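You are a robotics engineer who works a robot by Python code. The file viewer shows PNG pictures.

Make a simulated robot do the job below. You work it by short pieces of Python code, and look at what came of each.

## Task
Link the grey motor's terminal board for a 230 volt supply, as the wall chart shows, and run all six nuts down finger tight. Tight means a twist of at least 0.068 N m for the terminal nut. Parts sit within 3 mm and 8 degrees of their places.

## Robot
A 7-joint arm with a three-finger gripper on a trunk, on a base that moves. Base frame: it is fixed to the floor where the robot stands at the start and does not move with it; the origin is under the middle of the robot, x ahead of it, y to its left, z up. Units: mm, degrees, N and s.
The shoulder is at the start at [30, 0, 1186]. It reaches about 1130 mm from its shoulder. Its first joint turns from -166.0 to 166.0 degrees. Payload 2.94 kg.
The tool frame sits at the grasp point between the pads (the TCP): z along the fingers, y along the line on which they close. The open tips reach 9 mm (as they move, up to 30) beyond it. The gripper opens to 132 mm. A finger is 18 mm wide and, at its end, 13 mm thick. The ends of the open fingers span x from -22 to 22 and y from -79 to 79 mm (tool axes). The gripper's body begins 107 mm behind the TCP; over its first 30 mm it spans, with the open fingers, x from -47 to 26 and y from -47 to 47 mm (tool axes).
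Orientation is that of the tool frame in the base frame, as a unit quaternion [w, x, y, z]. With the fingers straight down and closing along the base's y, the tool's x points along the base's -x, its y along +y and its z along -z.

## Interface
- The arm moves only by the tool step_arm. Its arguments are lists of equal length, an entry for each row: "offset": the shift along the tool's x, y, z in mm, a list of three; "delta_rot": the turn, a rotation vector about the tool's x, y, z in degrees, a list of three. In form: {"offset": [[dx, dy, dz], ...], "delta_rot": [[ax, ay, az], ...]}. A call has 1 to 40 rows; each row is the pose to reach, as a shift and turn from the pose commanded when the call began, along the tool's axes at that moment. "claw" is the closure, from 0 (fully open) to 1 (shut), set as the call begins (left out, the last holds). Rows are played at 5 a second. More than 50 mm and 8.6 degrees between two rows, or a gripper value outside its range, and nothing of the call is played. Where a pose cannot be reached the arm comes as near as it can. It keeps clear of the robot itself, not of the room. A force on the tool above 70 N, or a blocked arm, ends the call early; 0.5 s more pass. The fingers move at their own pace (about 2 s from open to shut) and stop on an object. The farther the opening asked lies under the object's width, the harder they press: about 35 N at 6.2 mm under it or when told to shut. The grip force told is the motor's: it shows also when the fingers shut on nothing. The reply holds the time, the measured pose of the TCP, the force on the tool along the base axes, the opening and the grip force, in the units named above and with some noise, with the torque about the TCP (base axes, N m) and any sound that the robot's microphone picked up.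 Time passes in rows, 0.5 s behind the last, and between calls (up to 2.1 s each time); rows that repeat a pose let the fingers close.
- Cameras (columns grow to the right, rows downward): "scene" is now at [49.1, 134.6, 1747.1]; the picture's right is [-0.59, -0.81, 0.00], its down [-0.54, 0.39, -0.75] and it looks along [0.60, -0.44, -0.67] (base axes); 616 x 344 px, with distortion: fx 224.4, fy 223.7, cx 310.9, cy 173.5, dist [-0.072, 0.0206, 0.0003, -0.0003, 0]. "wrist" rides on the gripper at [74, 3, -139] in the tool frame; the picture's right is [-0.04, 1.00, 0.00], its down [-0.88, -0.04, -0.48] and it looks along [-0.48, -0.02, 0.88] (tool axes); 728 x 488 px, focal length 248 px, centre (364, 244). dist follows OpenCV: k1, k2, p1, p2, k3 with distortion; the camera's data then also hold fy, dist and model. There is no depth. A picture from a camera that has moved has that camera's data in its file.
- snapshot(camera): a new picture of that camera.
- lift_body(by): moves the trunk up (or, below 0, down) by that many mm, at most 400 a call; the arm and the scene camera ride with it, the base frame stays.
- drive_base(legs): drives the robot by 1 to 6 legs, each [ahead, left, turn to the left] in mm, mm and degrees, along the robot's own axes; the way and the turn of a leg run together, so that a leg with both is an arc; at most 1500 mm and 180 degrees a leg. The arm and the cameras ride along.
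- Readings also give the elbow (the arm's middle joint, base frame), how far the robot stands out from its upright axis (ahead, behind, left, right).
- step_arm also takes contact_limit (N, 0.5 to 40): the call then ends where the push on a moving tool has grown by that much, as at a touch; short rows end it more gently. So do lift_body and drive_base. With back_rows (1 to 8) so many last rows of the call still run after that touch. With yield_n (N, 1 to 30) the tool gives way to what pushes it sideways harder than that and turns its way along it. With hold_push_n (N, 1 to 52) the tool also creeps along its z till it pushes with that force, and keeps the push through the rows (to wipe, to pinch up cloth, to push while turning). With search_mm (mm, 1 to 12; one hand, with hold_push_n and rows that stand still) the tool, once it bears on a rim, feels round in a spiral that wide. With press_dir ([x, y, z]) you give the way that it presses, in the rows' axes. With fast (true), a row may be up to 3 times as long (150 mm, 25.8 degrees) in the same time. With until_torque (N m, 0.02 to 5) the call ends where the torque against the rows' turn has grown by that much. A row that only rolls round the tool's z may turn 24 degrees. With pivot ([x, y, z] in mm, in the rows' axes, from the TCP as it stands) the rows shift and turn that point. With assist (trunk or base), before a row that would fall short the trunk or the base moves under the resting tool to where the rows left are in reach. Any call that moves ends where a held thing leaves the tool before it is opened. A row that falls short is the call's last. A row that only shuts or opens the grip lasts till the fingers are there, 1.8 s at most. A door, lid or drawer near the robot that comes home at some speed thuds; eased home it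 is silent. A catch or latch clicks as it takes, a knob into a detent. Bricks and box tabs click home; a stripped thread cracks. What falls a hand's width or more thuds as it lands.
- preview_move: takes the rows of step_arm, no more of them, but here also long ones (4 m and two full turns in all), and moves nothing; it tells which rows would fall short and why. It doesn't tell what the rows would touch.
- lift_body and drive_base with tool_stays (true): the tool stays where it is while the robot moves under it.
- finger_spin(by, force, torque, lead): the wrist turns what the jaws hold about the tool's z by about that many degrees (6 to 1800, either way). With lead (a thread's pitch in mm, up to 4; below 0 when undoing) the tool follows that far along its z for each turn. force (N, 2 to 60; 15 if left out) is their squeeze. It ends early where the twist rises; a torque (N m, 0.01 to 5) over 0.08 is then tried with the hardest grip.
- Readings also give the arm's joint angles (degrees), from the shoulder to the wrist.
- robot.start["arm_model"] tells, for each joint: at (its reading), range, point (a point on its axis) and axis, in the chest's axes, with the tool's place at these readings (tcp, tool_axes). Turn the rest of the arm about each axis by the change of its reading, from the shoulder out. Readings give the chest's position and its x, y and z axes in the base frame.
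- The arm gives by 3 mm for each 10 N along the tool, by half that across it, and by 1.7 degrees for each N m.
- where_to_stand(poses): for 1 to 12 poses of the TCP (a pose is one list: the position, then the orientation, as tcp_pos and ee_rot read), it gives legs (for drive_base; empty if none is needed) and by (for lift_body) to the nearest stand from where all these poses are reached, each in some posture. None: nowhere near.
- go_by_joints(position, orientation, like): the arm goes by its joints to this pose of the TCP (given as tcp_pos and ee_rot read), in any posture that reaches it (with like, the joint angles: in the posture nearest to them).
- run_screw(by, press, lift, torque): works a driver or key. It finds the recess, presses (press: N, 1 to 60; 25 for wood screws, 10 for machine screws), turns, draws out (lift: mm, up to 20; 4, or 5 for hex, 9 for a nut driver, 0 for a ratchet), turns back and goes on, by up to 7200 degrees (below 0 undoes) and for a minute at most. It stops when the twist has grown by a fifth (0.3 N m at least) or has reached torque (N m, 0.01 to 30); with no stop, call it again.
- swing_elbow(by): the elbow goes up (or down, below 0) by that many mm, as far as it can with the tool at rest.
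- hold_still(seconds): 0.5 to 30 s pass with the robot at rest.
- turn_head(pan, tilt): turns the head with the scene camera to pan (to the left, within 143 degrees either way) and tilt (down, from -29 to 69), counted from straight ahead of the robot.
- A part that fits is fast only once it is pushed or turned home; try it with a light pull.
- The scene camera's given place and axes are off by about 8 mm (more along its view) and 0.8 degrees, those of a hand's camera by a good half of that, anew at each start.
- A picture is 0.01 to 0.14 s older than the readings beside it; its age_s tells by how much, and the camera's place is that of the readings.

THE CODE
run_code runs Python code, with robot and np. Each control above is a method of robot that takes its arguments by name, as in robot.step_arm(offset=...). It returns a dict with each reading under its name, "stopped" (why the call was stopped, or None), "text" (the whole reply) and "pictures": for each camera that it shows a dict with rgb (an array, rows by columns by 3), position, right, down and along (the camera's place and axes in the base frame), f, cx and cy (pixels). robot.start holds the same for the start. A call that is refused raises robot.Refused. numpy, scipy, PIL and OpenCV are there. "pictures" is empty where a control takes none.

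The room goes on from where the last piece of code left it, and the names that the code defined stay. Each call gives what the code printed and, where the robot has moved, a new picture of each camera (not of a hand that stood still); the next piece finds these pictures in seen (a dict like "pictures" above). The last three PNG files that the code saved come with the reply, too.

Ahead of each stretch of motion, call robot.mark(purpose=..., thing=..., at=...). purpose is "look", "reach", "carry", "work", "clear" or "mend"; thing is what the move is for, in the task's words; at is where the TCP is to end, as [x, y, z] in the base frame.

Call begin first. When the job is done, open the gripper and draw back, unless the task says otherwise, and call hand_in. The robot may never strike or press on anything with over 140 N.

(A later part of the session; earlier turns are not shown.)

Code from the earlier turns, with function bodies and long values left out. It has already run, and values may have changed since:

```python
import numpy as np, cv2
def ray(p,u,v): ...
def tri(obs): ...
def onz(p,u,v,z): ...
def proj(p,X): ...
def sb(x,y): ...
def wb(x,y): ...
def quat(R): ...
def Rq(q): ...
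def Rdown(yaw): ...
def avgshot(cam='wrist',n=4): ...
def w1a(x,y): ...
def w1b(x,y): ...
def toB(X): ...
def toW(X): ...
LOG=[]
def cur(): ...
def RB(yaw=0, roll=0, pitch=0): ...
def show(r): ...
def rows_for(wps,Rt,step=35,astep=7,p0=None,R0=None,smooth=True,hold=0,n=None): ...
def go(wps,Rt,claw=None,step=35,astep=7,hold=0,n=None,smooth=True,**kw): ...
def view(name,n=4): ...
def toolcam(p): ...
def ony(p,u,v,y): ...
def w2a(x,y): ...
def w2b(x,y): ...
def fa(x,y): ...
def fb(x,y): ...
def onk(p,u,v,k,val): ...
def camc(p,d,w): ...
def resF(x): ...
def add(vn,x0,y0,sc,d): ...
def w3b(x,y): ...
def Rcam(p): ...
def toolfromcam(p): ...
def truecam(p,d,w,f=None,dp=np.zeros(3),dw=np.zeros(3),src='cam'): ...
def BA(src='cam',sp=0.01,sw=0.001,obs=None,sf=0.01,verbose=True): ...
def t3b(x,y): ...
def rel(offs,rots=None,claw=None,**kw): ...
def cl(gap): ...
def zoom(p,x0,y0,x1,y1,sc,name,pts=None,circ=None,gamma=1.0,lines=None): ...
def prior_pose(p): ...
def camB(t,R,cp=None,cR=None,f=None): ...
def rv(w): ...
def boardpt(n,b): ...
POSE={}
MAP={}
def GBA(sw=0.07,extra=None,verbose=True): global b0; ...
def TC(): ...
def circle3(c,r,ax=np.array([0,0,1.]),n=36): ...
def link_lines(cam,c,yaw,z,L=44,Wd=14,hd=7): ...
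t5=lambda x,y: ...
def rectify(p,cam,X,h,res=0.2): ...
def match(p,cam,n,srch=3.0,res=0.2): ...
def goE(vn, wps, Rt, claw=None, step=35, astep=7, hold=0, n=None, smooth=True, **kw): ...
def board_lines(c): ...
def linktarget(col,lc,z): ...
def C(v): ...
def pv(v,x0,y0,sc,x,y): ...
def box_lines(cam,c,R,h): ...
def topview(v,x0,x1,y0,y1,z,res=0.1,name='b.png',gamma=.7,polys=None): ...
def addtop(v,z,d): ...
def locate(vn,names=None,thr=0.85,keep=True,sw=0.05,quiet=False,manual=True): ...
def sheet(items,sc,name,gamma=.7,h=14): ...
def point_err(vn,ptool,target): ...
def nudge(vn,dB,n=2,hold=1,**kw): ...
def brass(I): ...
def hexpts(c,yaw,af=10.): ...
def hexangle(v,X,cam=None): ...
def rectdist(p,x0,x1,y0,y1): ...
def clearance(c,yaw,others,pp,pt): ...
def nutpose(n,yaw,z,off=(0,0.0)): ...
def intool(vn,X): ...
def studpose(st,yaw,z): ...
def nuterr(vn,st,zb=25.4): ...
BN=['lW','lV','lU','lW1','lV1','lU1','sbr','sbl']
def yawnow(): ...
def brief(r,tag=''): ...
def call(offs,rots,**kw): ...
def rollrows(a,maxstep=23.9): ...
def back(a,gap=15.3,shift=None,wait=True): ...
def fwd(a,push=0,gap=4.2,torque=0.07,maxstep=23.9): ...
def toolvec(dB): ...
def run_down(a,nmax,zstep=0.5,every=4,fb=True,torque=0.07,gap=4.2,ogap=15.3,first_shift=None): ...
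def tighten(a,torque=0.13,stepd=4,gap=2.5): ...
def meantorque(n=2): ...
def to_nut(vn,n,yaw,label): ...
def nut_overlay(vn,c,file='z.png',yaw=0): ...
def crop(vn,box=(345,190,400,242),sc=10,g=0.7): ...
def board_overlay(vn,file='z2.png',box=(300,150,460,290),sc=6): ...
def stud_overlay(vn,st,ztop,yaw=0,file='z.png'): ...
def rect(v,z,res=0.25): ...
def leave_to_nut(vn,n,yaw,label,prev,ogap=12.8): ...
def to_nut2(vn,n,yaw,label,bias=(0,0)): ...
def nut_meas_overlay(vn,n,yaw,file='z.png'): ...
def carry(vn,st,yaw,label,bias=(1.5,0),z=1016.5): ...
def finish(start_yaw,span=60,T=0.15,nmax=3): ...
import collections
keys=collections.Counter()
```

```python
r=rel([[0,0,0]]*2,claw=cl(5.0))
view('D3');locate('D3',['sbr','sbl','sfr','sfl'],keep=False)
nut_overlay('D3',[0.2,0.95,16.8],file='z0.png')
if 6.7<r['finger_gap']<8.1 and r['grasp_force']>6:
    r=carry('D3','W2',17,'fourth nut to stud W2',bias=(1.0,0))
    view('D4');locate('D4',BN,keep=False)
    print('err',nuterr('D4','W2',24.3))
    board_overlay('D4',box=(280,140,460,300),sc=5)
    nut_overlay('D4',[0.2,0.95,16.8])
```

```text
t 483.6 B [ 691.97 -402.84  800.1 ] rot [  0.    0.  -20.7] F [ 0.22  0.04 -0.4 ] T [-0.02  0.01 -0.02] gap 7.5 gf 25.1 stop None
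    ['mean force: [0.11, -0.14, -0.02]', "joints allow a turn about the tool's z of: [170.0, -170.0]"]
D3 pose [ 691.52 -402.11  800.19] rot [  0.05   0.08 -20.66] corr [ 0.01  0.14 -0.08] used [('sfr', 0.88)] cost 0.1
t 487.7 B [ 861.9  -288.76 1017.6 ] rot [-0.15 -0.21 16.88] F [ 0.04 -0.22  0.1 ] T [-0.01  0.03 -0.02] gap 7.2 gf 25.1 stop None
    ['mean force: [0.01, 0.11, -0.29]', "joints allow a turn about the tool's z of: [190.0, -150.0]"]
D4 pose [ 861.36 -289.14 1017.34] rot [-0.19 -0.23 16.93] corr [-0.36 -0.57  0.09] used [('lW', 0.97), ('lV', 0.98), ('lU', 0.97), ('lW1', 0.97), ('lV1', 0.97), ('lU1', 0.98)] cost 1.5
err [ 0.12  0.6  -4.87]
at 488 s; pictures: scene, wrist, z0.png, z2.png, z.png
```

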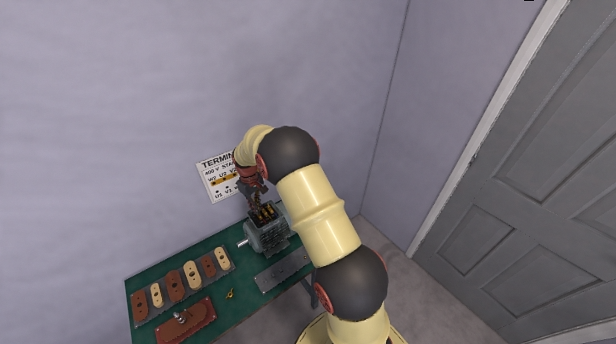

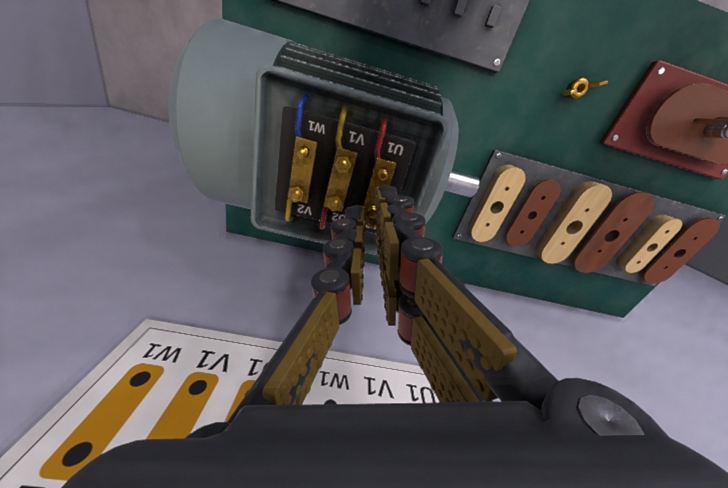

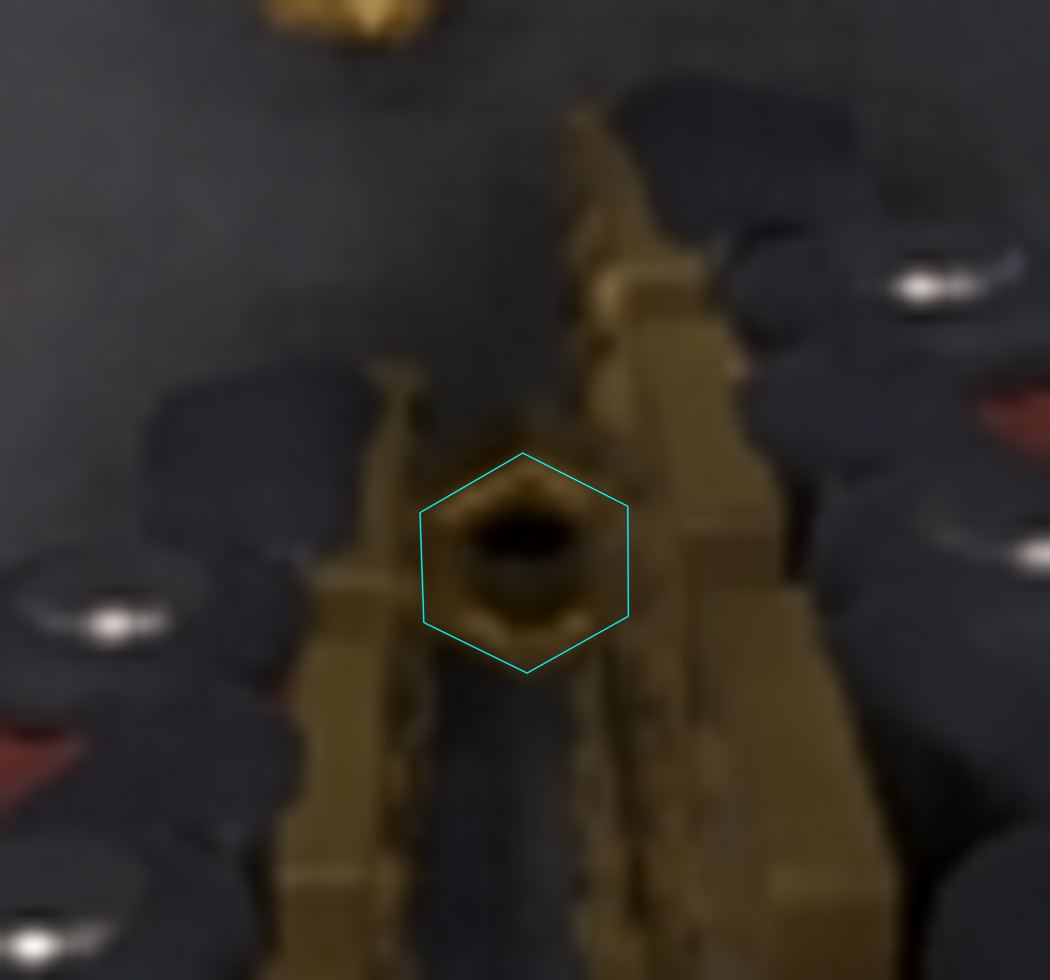

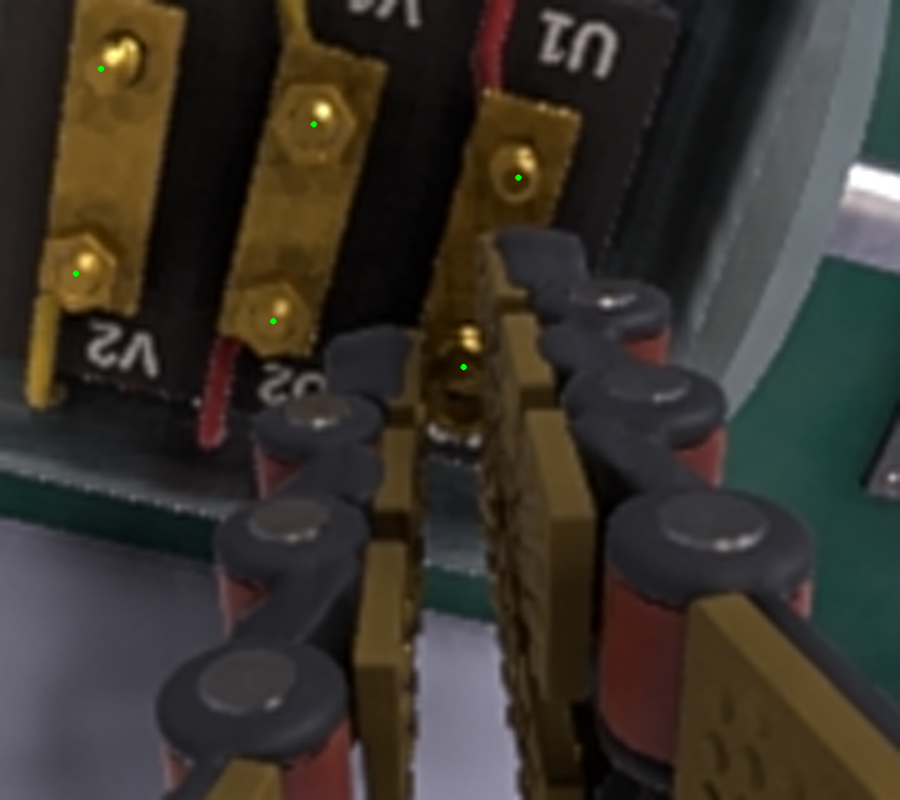

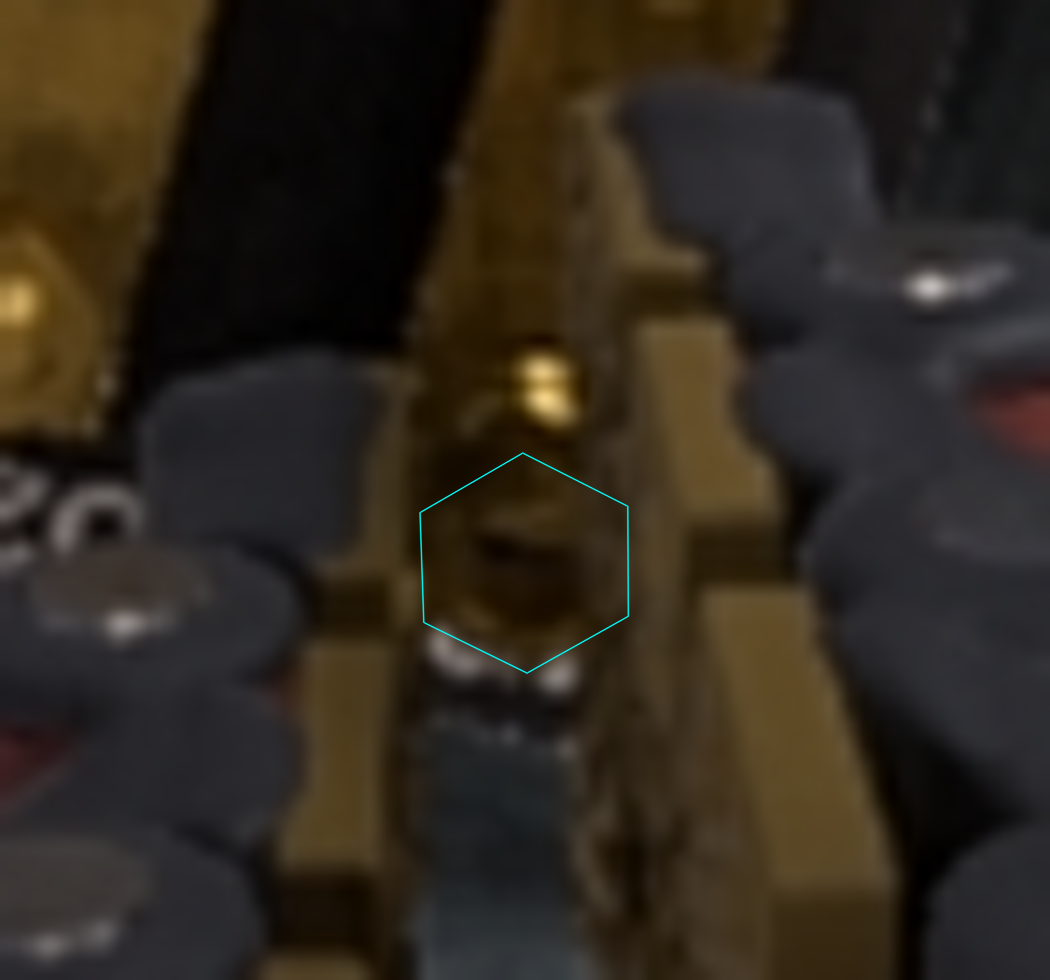

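```python
def set_on(vn,st,corr,depth,pre):
    R=POSE[vn][1]
    zs=list(np.arange(2,depth,2))+[depth]
    r=rel([R.T@np.array([corr[0],corr[1],-z]) for z in zs],contact_limit=2.5)
    view(pre+'a');locate(pre+'a',BN,keep=False)
    e=nuterr(pre+'a',st,24.3);print('err',e)
    if e[2]>1.2 and np.hypot(e[0],e[1])<1.3:
        d=POSE[pre+'a'][1].T@np.array([e[0]*0.4,e[1]*0.4,0])
        r=rel([d]*8,hold_push_n=3)
        view(pre+'b');locate(pre+'b',BN,keep=False);print('err',nuterr(pre+'b',st,24.3))
        print('mean force B',toB(r['mean force']))
        nut_overlay(pre+'b',[0.2,0.95,16.8])
set_on('D4','W2',(0.0,0.3),10.5,'D5')
```

```text
t 489.2 B [ 861.21 -288.98 1006.2 ] rot [-0.03 -0.23 16.88] F [-2.9   0.41 -0.5 ] T [ 0.01 -0.01  0.  ] gap 7.2 gf 24.6 stop None
    ["joints allow a turn about the tool's z of: [190.0, -150.0]"]
D5a pose [ 861.98 -289.1  1006.67] rot [-0.15 -0.14 16.92] corr [ 0.34 -0.65  1.51] used [('lW', 0.96), ('lV', 0.97), ('lU', 0.96), ('lW1', 0.96), ('lV1', 0.97), ('lU1', 0.97)] cost 5.7
err [-0.46  0.55  5.81]
t 491.0 B [ 861.31 -289.   1006.2 ] rot [-0.02 -0.11 16.88] F [-3.24  1.03  1.2 ] T [ 0.02  0.09 -0.02] gap 7.2 gf 24.1 stop None
    ['mean force: [-3.08, 0.09, 3.42]', "joints allow a turn about the tool's z of: [190.0, -150.0]"]
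D5b pose [ 861.88 -289.04 1006.15] rot [-0.12 -0.04 16.91] corr [ 0.18 -0.55  1.01] used [('lW', 0.97), ('lV', 0.97), ('lU', 0.96), ('lW1', 0.96), ('lV1', 0.98), ('lU1', 0.96)] cost 3.8
err [-0.32  0.48  6.32]
mean force B [-2.94  0.94  3.42]
at 491 s; pictures: scene, wrist, z.png
```

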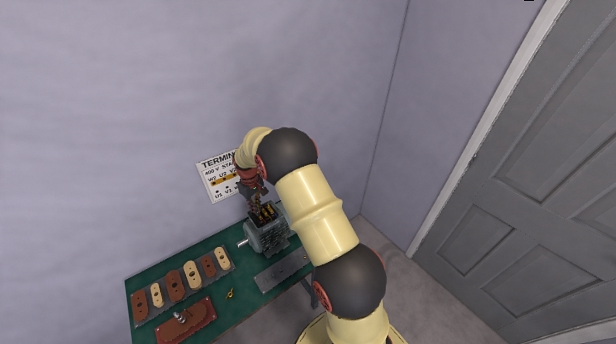

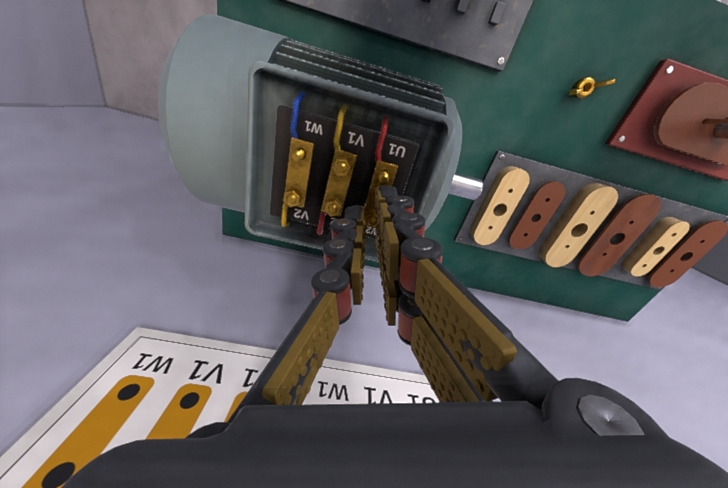

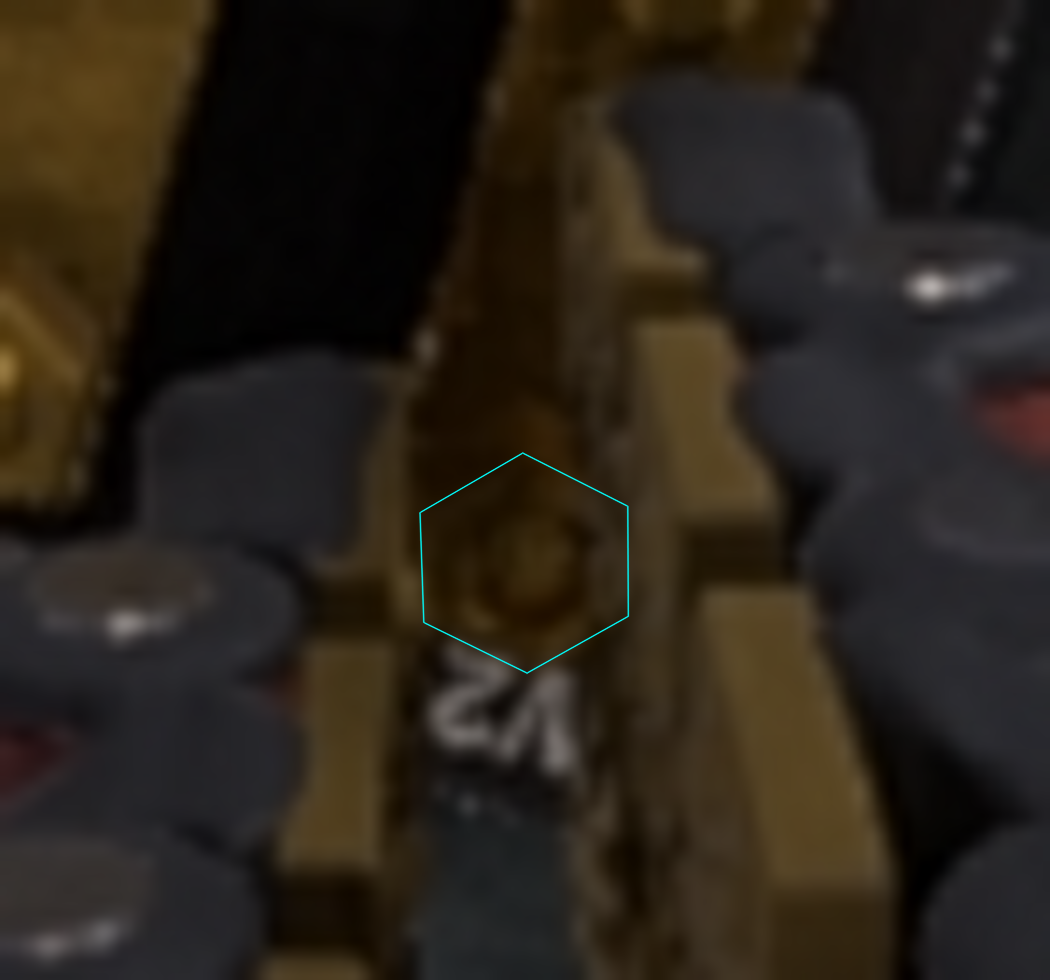

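```python
robot.mark(purpose="work",thing="fourth nut on stud W2",at=toW([860.9,-288.5,1004]).tolist())
sh=toolvec([-0.9,0.45,0])+np.array([0,0,0.1])
rots=[[0,0,8]]+[[0,0,8+x] for x in rollrows(95.5,23.9)]
r=call([sh]*len(rots),rots,until_torque=0.07);brief(r,'fwd ')
a=16.9-yawnow() if r['stopped'] else 103.5
r=back(a,gap=12.6,shift=[0,0,-1.3]);brief(r,'back')
view('D6');locate('D6',BN,keep=False)
print('err',nuterr('D6','W2',24.3))
stud_overlay('D6','W2',989.7,16.9-103.5)
```

```text
fwd  t 492.4 [ 859.08 -286.6  1007.4 ] yaw -86.3 F [-5.49  0.43  2.6 ] Tz 0.01 gap 7.2 gf 24.3  []
back t 494.9 [ 861.63 -289.31 1007.3 ] yaw 17.1 F [ 0.29 -0.08  0.1 ] Tz 0.00 gap 13.9 gf 0.0  []
D6 pose [ 861.15 -288.38 1006.53] rot [-0.22 -0.03 17.04] corr [-0.42  0.01  0.75] used [('lW', 0.97), ('lV', 0.97), ('lU', 0.96), ('lW1', 0.96), ('lV1', 0.97), ('lU1', 0.96)] cost 3.1
err [ 0.41 -0.13  5.95]
at 495 s; pictures: scene, wrist, z.png
```

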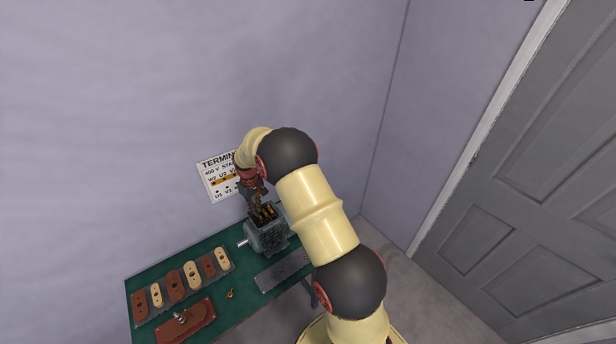

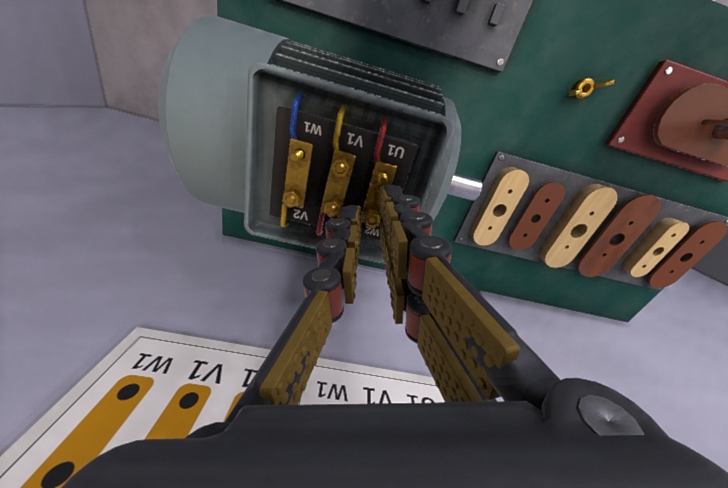

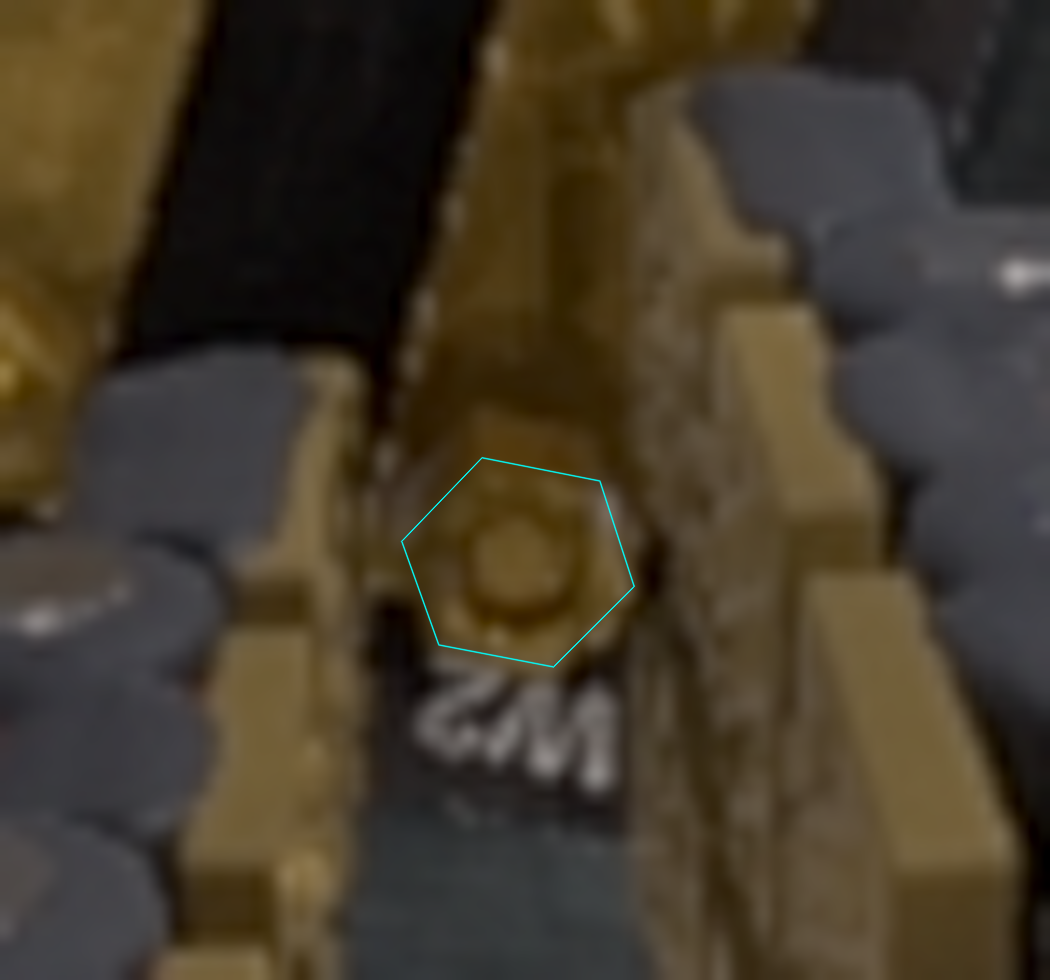

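```python
def stroke(a,sB,push,sign,gap,torque=None):
    # a stroke about the tool's z with one short row in the middle that carries the shift
    s=toolvec([sB[0],sB[1],0])+np.array([0,0,push]);h=(a-8)/2
    rr=[0]+list(rollrows(h,23.9));offs=[[0,0,0]]*len(rr)
    r2=[h+8]+[h+8+x for x in rollrows(h,23.9)];rr+=r2;offs=offs+[list(s)]*len(r2)
    kw={'until_torque':torque} if torque else {}
    return call(offs,[[0,0,sign*x] for x in rr],claw=cl(gap),**kw)
def run_long(a,n,sB,push,dz,torque=0.07):
    for i in range(n):
        r=stroke(a,sB,push,1,4.4,torque);brief(r,'fwd ')
        if r['stopped']: return 'stop'
        r=stroke(a,-np.array(sB),-push+dz,-1,12.6);brief(r,'back')
        if r['stopped']: return 'backstop'
    return 'more'
print(run_long(103.5,4,(-0.8,0.2),0.7,0.15))
view('D7');locate('D7',BN,keep=False)
print('err',nuterr('D7','W2',24.3))
stud_overlay('D7','W2',988.5,16.9-103.5)
```

```text
fwd  t 497.2 [ 859.12 -289.   1007.9 ] yaw -87.0 F [-2.83  1.02  2.  ] Tz 0.02 gap 7.6 gf 22.4  []
back t 499.3 [ 860.81 -289.28 1007.7 ] yaw 16.9 F [-0.07  0.12  0.5 ] Tz -0.01 gap 13.8 gf 0.0  []
fwd  t 501.4 [ 860.41 -288.85 1006.7 ] yaw -86.8 F [-2.55  1.25  2.  ] Tz -0.03 gap 8.4 gf 17.0  []
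back t 503.5 [ 860.4  -289.99 1007.4 ] yaw 16.9 F [-0.19 -0.67 -0.8 ] Tz -0.01 gap 13.5 gf 0.0  []
fwd  t 505.5 [ 860.69 -285.71 1006.4 ] yaw -86.8 F [-0.97  0.59  2.4 ] Tz 0.02 gap 9.3 gf 22.6  []
back t 507.6 [ 859.89 -288.49 1006.4 ] yaw 16.9 F [0.76 0.1  0.2 ] Tz -0.03 gap 13.2 gf 0.1  []
fwd  t 509.8 [ 859.66 -288.22 1005.5 ] yaw -86.8 F [-1.68  0.69  0.9 ] Tz 0.01 gap 7.6 gf 16.7  []
back t 512.1 [ 860.06 -287.92 1006.  ] yaw 17.0 F [ 0.55 -0.26 -0.2 ] Tz 0.00 gap 12.7 gf 0.0  []
more
D7 pose [ 860.88 -287.58 1006.23] rot [-0.08  0.11 16.94] corr [ 0.26 -0.26 -0.02] used [('lW', 0.97), ('lV', 0.97), ('lU', 0.97), ('lW1', 0.96), ('lV1', 0.96), ('lU1', 0.97), ('sbl', 0.86)] cost 3.7
err [ 0.75 -0.98  6.24]
at 512 s; pictures: scene, wrist, z.png
```

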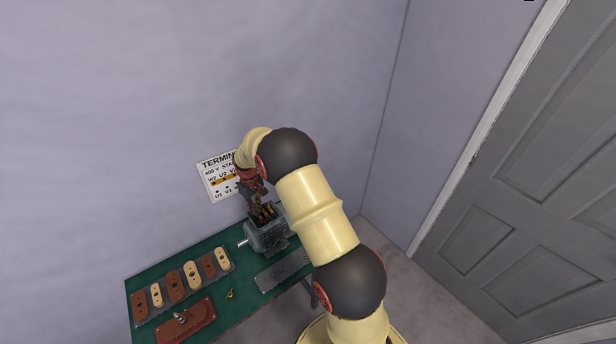

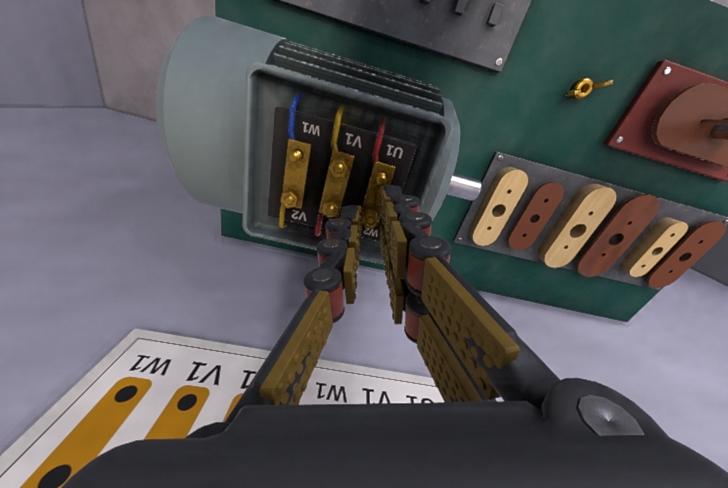

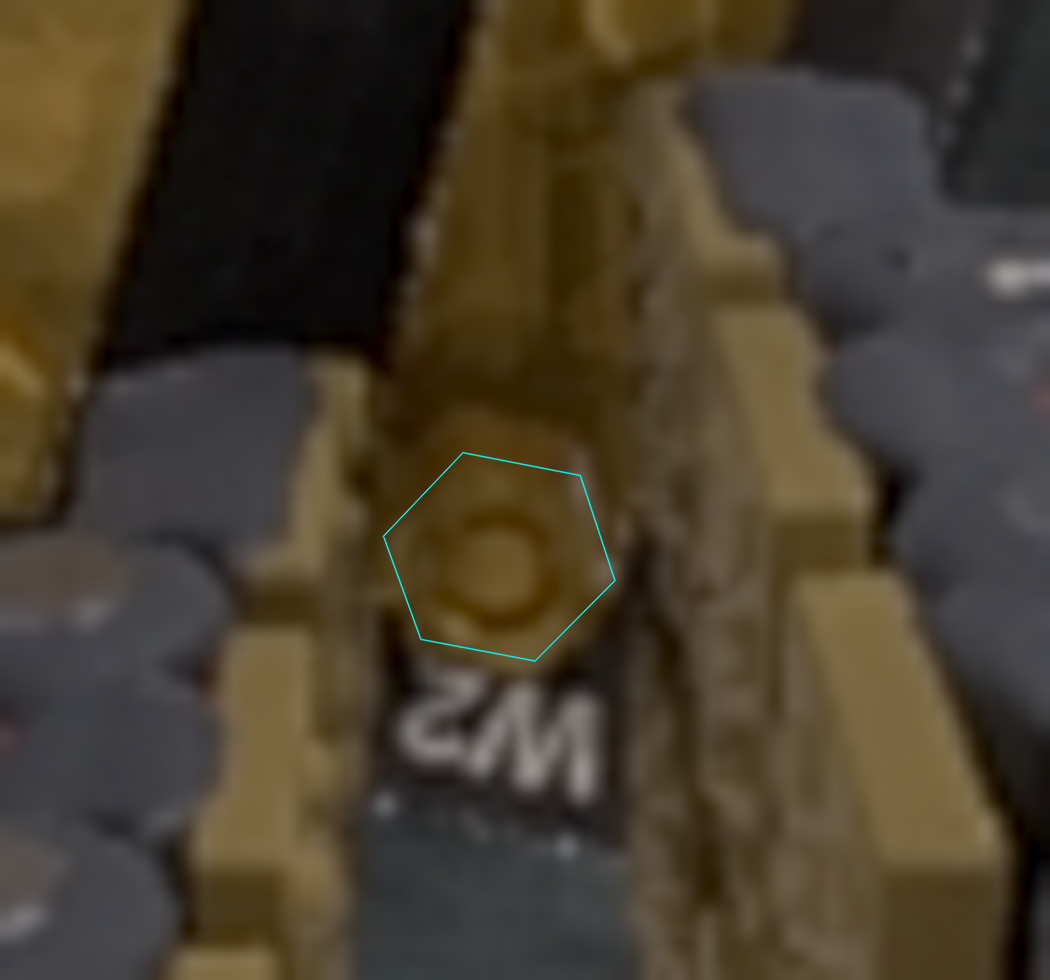

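```python
r=stroke(103.5,(-0.8,0.0),0.5,1,4.4,0.07);brief(r,'fwd ')
if not r['stopped']:
    r=stroke(103.5,(1.0,-0.5),-0.2,-1,12.6);brief(r,'back')
    print(run_long(103.5,10,(-0.8,0.2),0.3,0.25))
view('D8');locate('D8',BN,keep=False)
print('err',nuterr('D8','W2',24.3))
stud_overlay('D8','W2',986.2,yawnow())
```

```text
fwd  t 514.5 [ 861.57 -287.73 1005.1 ] yaw -86.8 F [-1.54  1.17  0.6 ] Tz 0.02 gap 7.5 gf 13.4  []
back t 516.7 [ 860.59 -288.59 1005.6 ] yaw 17.0 F [-0.67 -0.54 -1.1 ] Tz 0.00 gap 13.3 gf 0.0  []
fwd  t 519.0 [ 859.66 -288.22 1005.2 ] yaw -87.2 F [ 0.21  1.81 -0.2 ] Tz 0.01 gap 7.4 gf 17.7  []
back t 521.1 [ 861.46 -288.11 1005.8 ] yaw 17.0 F [ 0.29 -0.08  0.2 ] Tz 0.01 gap 12.7 gf 0.1  []
fwd  t 523.5 [ 860.36 -287.59 1004.7 ] yaw -86.9 F [-4.17  2.86 -0.4 ] Tz 0.01 gap 9.3 gf 20.8  []
back t 526.3 [ 861.98 -289.2  1005.  ] yaw 17.2 F [-0.07  0.12 -0.7 ] Tz -0.01 gap 13.0 gf 0.1  []
fwd  t 528.8 [ 859.22 -287.57 1005.4 ] yaw -86.9 F [-3.9   2.37 -0.4 ] Tz 0.04 gap 7.4 gf 26.1  []
back t 531.7 [ 860.29 -289.65 1005.9 ] yaw 17.0 F [ 0.74 -0.32  0.  ] Tz 0.00 gap 13.4 gf 0.1  []
fwd  t 534.0 [ 859.89 -287.77 1004.5 ] yaw -87.0 F [-2.94  0.63 -0.3 ] Tz 0.01 gap 7.8 gf 18.7  []
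back t 536.1 [ 861.07 -288.   1005.9 ] yaw 17.1 F [-0.28 -1.69 -0.7 ] Tz 0.00 gap 13.1 gf 0.0  []
fwd  t 538.6 [ 860.65 -287.67 1005.8 ] yaw -86.8 F [-2.54  0.94  1.4 ] Tz 0.02 gap 9.0 gf 20.1  []
back t 540.7 [ 862.51 -288.41 1005.5 ] yaw 17.2 F [-0.23  0.27 -0.3 ] Tz -0.01 gap 13.2 gf 0.0  []
fwd  t 542.8 [ 859.65 -287.17 1004.1 ] yaw -87.0 F [-2.77  1.21 -0.8 ] Tz 0.01 gap 7.1 gf 21.3  []
back t 544.7 [ 861.91 -288.34 1004.9 ] yaw 17.1 F [ 0.4  0.3 -0.2] Tz 0.00 gap 13.5 gf 0.2  []
fwd  t 547.0 [ 860.4  -287.81 1004.2 ] yaw -86.9 F [-2.95  1.68 -0.5 ] Tz 0.02 gap 9.0 gf 17.5  []
back t 548.9 [ 862.42 -287.66 1005.  ] yaw 17.2 F [-0.44 -0.81 -0.4 ] Tz -0.01 gap 13.5 gf 0.0  []
fwd  t 551.5 [ 859.92 -288.4  1004.8 ] yaw -81.5 F [-1.29 -0.15 -0.4 ] Tz -0.03 gap 7.2 gf 21.1 stopped in row 6: the torque grew by the amount asked; the commanded pose is now the measured one []
stop
D8 pose [ 860.05 -288.62 1004.15] rot [ -0.11   0.25 -81.55] corr [-0.14 -0.66 -0.11] used [('lW', 0.96), ('lV', 0.98), ('lU', 0.96), ('lW1', 0.94), ('lV1', 0.97), ('lU1', 0.95)] cost 1.5
err [-0.   -0.05  8.32]
at 552 s; pictures: scene, wrist, z.png
```

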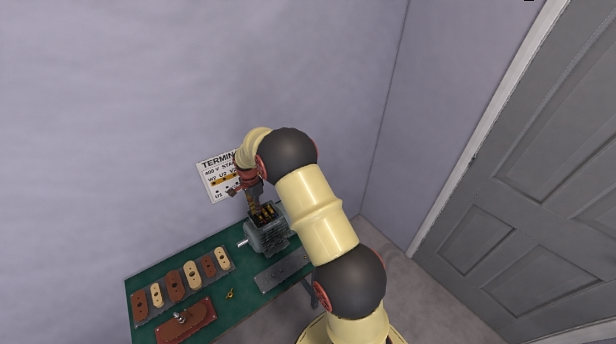

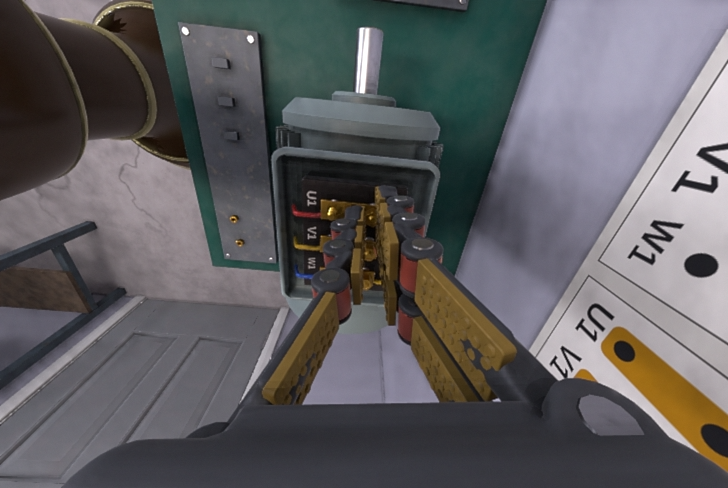

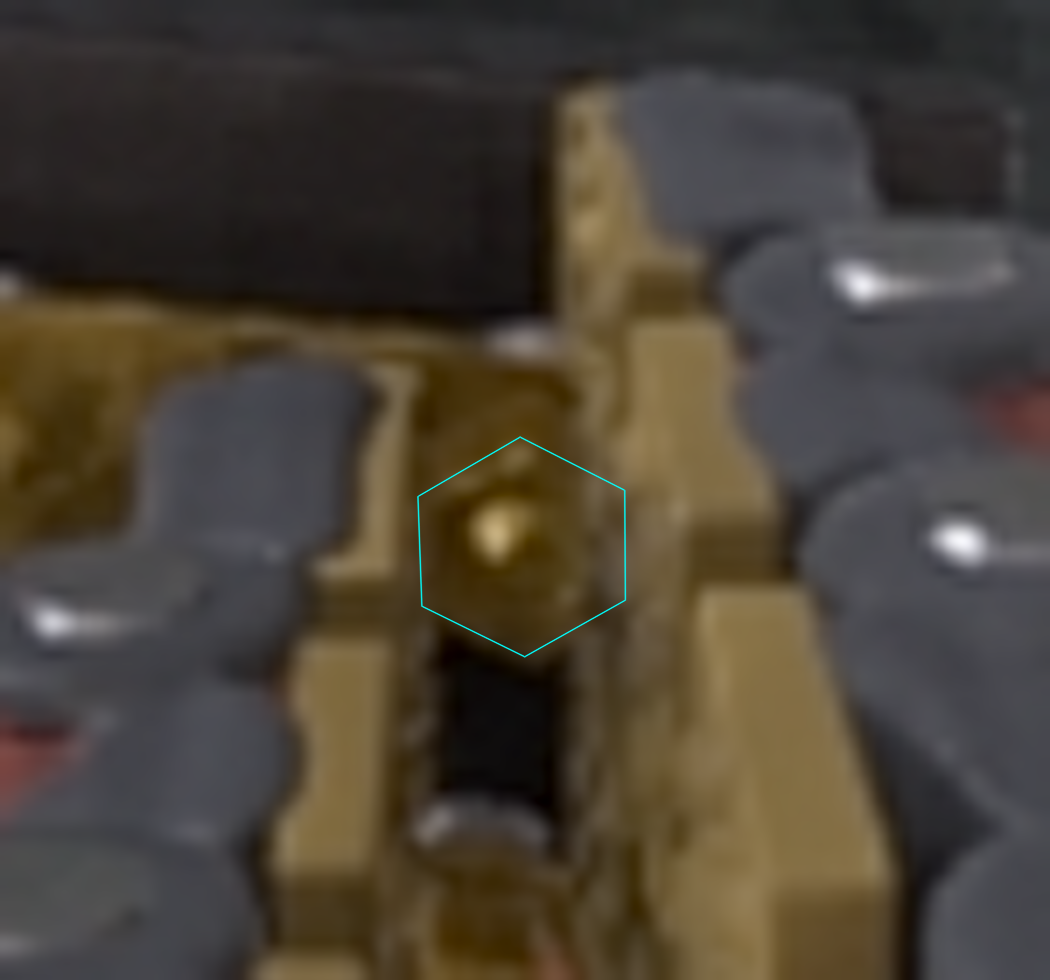

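```python
def finish2(span=60,T=0.15,nmax=2,shift=None):
    for i in range(nmax):
        r=back(span,gap=12.6,shift=shift if i==0 else None);brief(r,'back')
        r=tighten(span,torque=T,stepd=7,gap=1.0)
        if r['stopped']: return 'tight'
    return 'not yet'
print(finish2(60,0.15,2))
```

```text
back t 553.2 [ 859.7  -288.44 1005.  ] yaw -21.0 F [ 0.47 -0.55  0.2 ] Tz 0.00 gap 13.7 gf 0.0  []
tight t 558.8 [ 861.32 -288.59 1004.  ] yaw -76.3 F [ 0.47  0.18 -0.4 ] Tz -0.05 gap 7.3 gf 35.3 stopped in row 11: the torque grew by the amount asked; the commanded pose is now the measured one []
tight
at 559 s; pictures: scene, wrist
```

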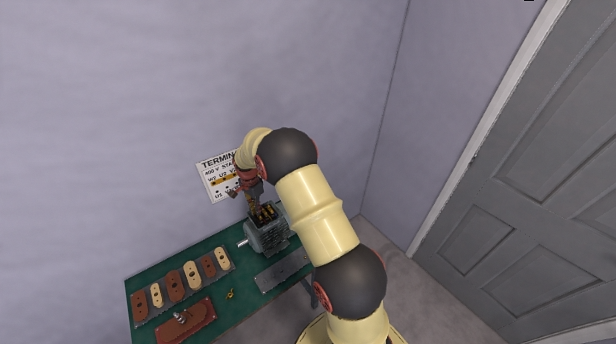

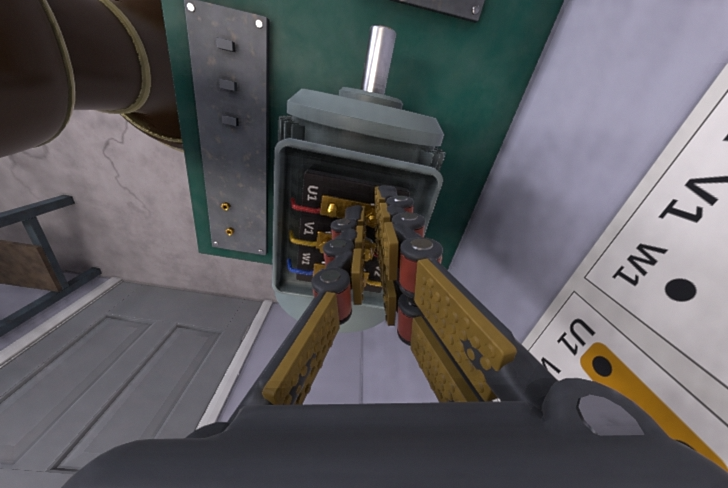

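```python
r=call([[0,0,0]]*2,[[0,0,6],[0,0,12]],until_torque=0.3);brief(r,'tight')
```

```text
tight t 559.6 [ 861.33 -288.18 1004.  ] yaw -87.4 F [-0.91 -0.26 -0.7 ] Tz 0.12 gap 7.3 gf 35.0  []
at 560 s; pictures: scene, wrist
```

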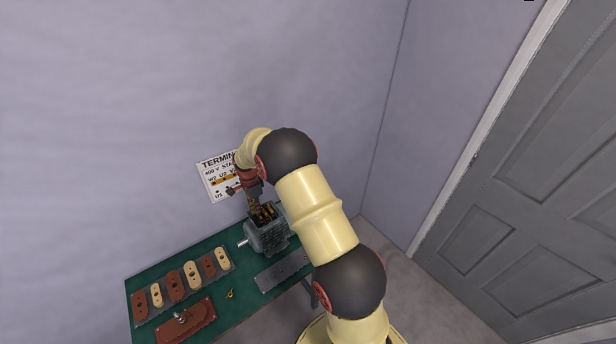

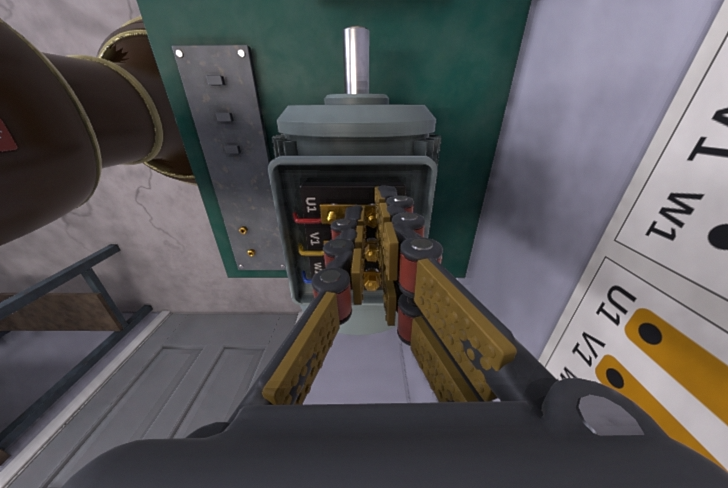

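```python
view('D9');locate('D9',BN,keep=False)
leave_to_nut('D9','n2',0,'fifth nut','fourth nut on stud W2')
view('D10');locate('D10',BN,keep=False)
board_overlay('D10',box=(280,160,460,320),sc=5)
r=to_nut2('D10','n2',0,'fifth nut',bias=(-1.3,0))
view('E1');locate('E1',['sbr','sbl','sfr','sfl'],keep=False)
print(intool('E1',MAP['n2']))
nut_meas_overlay('E1','n2',0)
```

```text
D9 pose [ 860.24 -288.16 1003.83] rot [ -0.47   0.02 -87.43] corr [-1.15 -0.45 -0.08] used [('lW', 0.86), ('lV', 0.97), ('lU', 0.97), ('lV1', 0.97), ('lU1', 0.97)] cost 5.4
clear t 561.2 [ 858.72 -289.3  1030.4 ] yaw -87.8 F [ 0.96  0.45 -0.7 ] Tz -0.01 gap 12.9 gf 0.0  []
D10 pose [ 859.07 -288.85 1030.16] rot [ -0.31   0.08 -87.74] corr [-0.39  0.17 -0.06] used [('lV', 0.9), ('lU', 0.98), ('lU1', 0.98)] cost 0.5
t 565.9 B [ 659.57 -395.73  812.  ] rot [ 0.11 -0.02 -0.37] F [ 0.03  0.82 -0.3 ] T [0.03 0.01 0.02] gap 17.1 gf 0.0 stop None
    ['mean force: [-0.08, -0.07, -0.12]', "joints allow a turn about the tool's z of: [190.0, -150.0]"]
E1 pose [ 659.96 -394.79  811.41] rot [ 0.07 -0.05 -0.38] corr [ 0.78  0.93 -0.14] used [('sfr', 0.87)] cost 2.7
[ 0.22 -2.27 28.25]
at 566 s; pictures: scene, wrist, z2.png, z.png
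```

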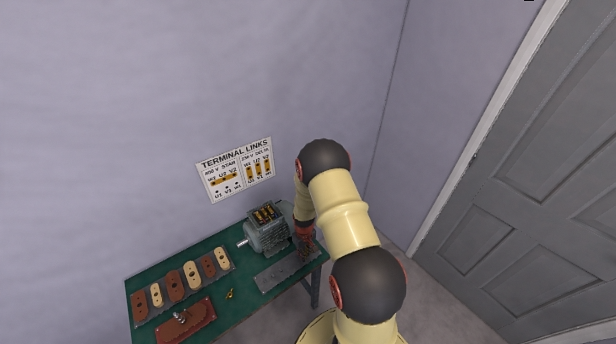

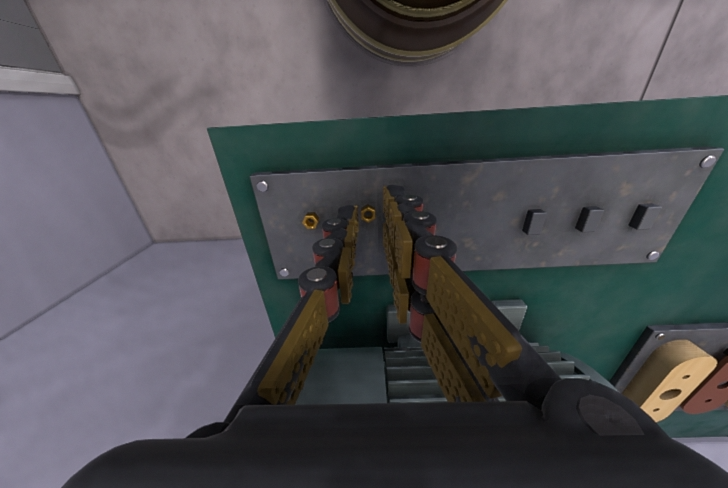

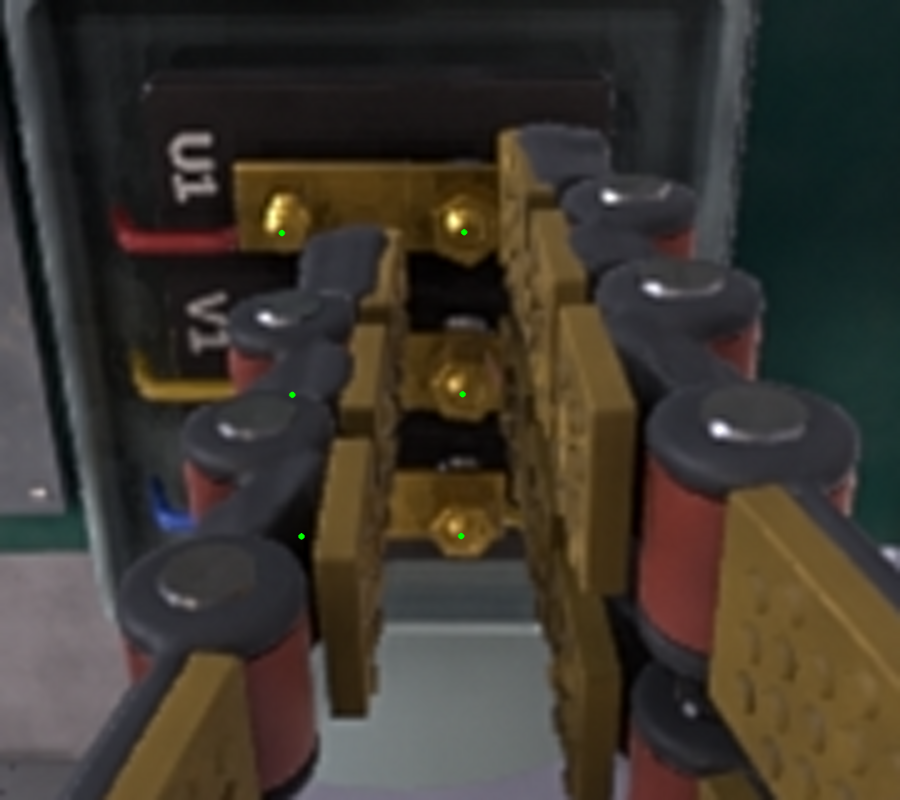

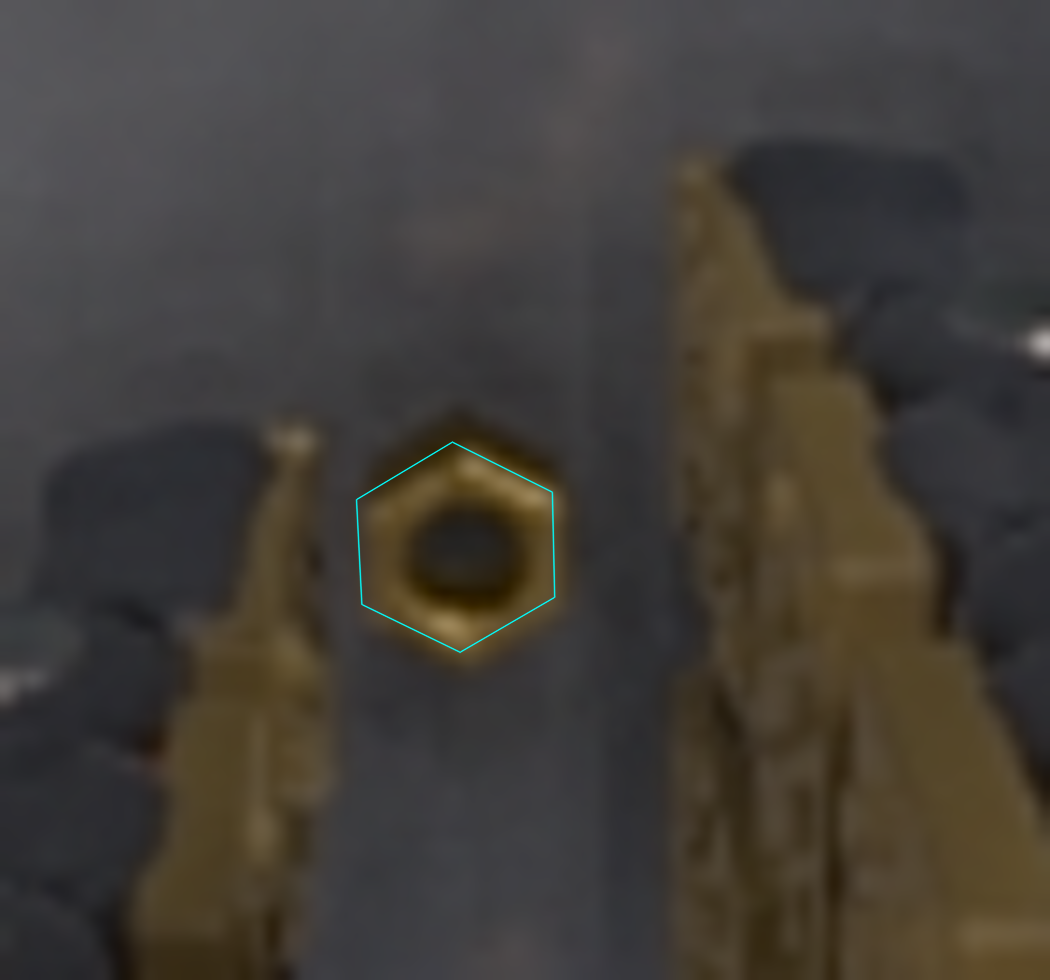

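```python
d=[0.0,-1.7,11.0]
r=rel([[0,d[1],3],[0,d[1],8],d,d])
view('E2');locate('E2',['sbr','sbl','sfr','sfl'],keep=False)
print(intool('E2',MAP['n2']))
nut_overlay('E2',[-0.2,0.4,intool('E2',MAP['n2'])[2]])
```

```text
t 566.9 B [ 659.52 -396.65  801.1 ] rot [ 0.11 -0.02 -0.37] F [-0.4 -0.3 -0.1] T [ 0.03  0.02 -0.01] gap 17.1 gf 0.0 stop None
    ["joints allow a turn about the tool's z of: [190.0, -150.0]"]
E2 pose [ 660.44 -396.72  800.93] rot [ 0.11 -0.03 -0.41] corr [0. 0. 0.] used [] cost 0.0
[ 0.69 -0.34 17.78]
at 567 s; pictures: scene, wrist, z.png
```

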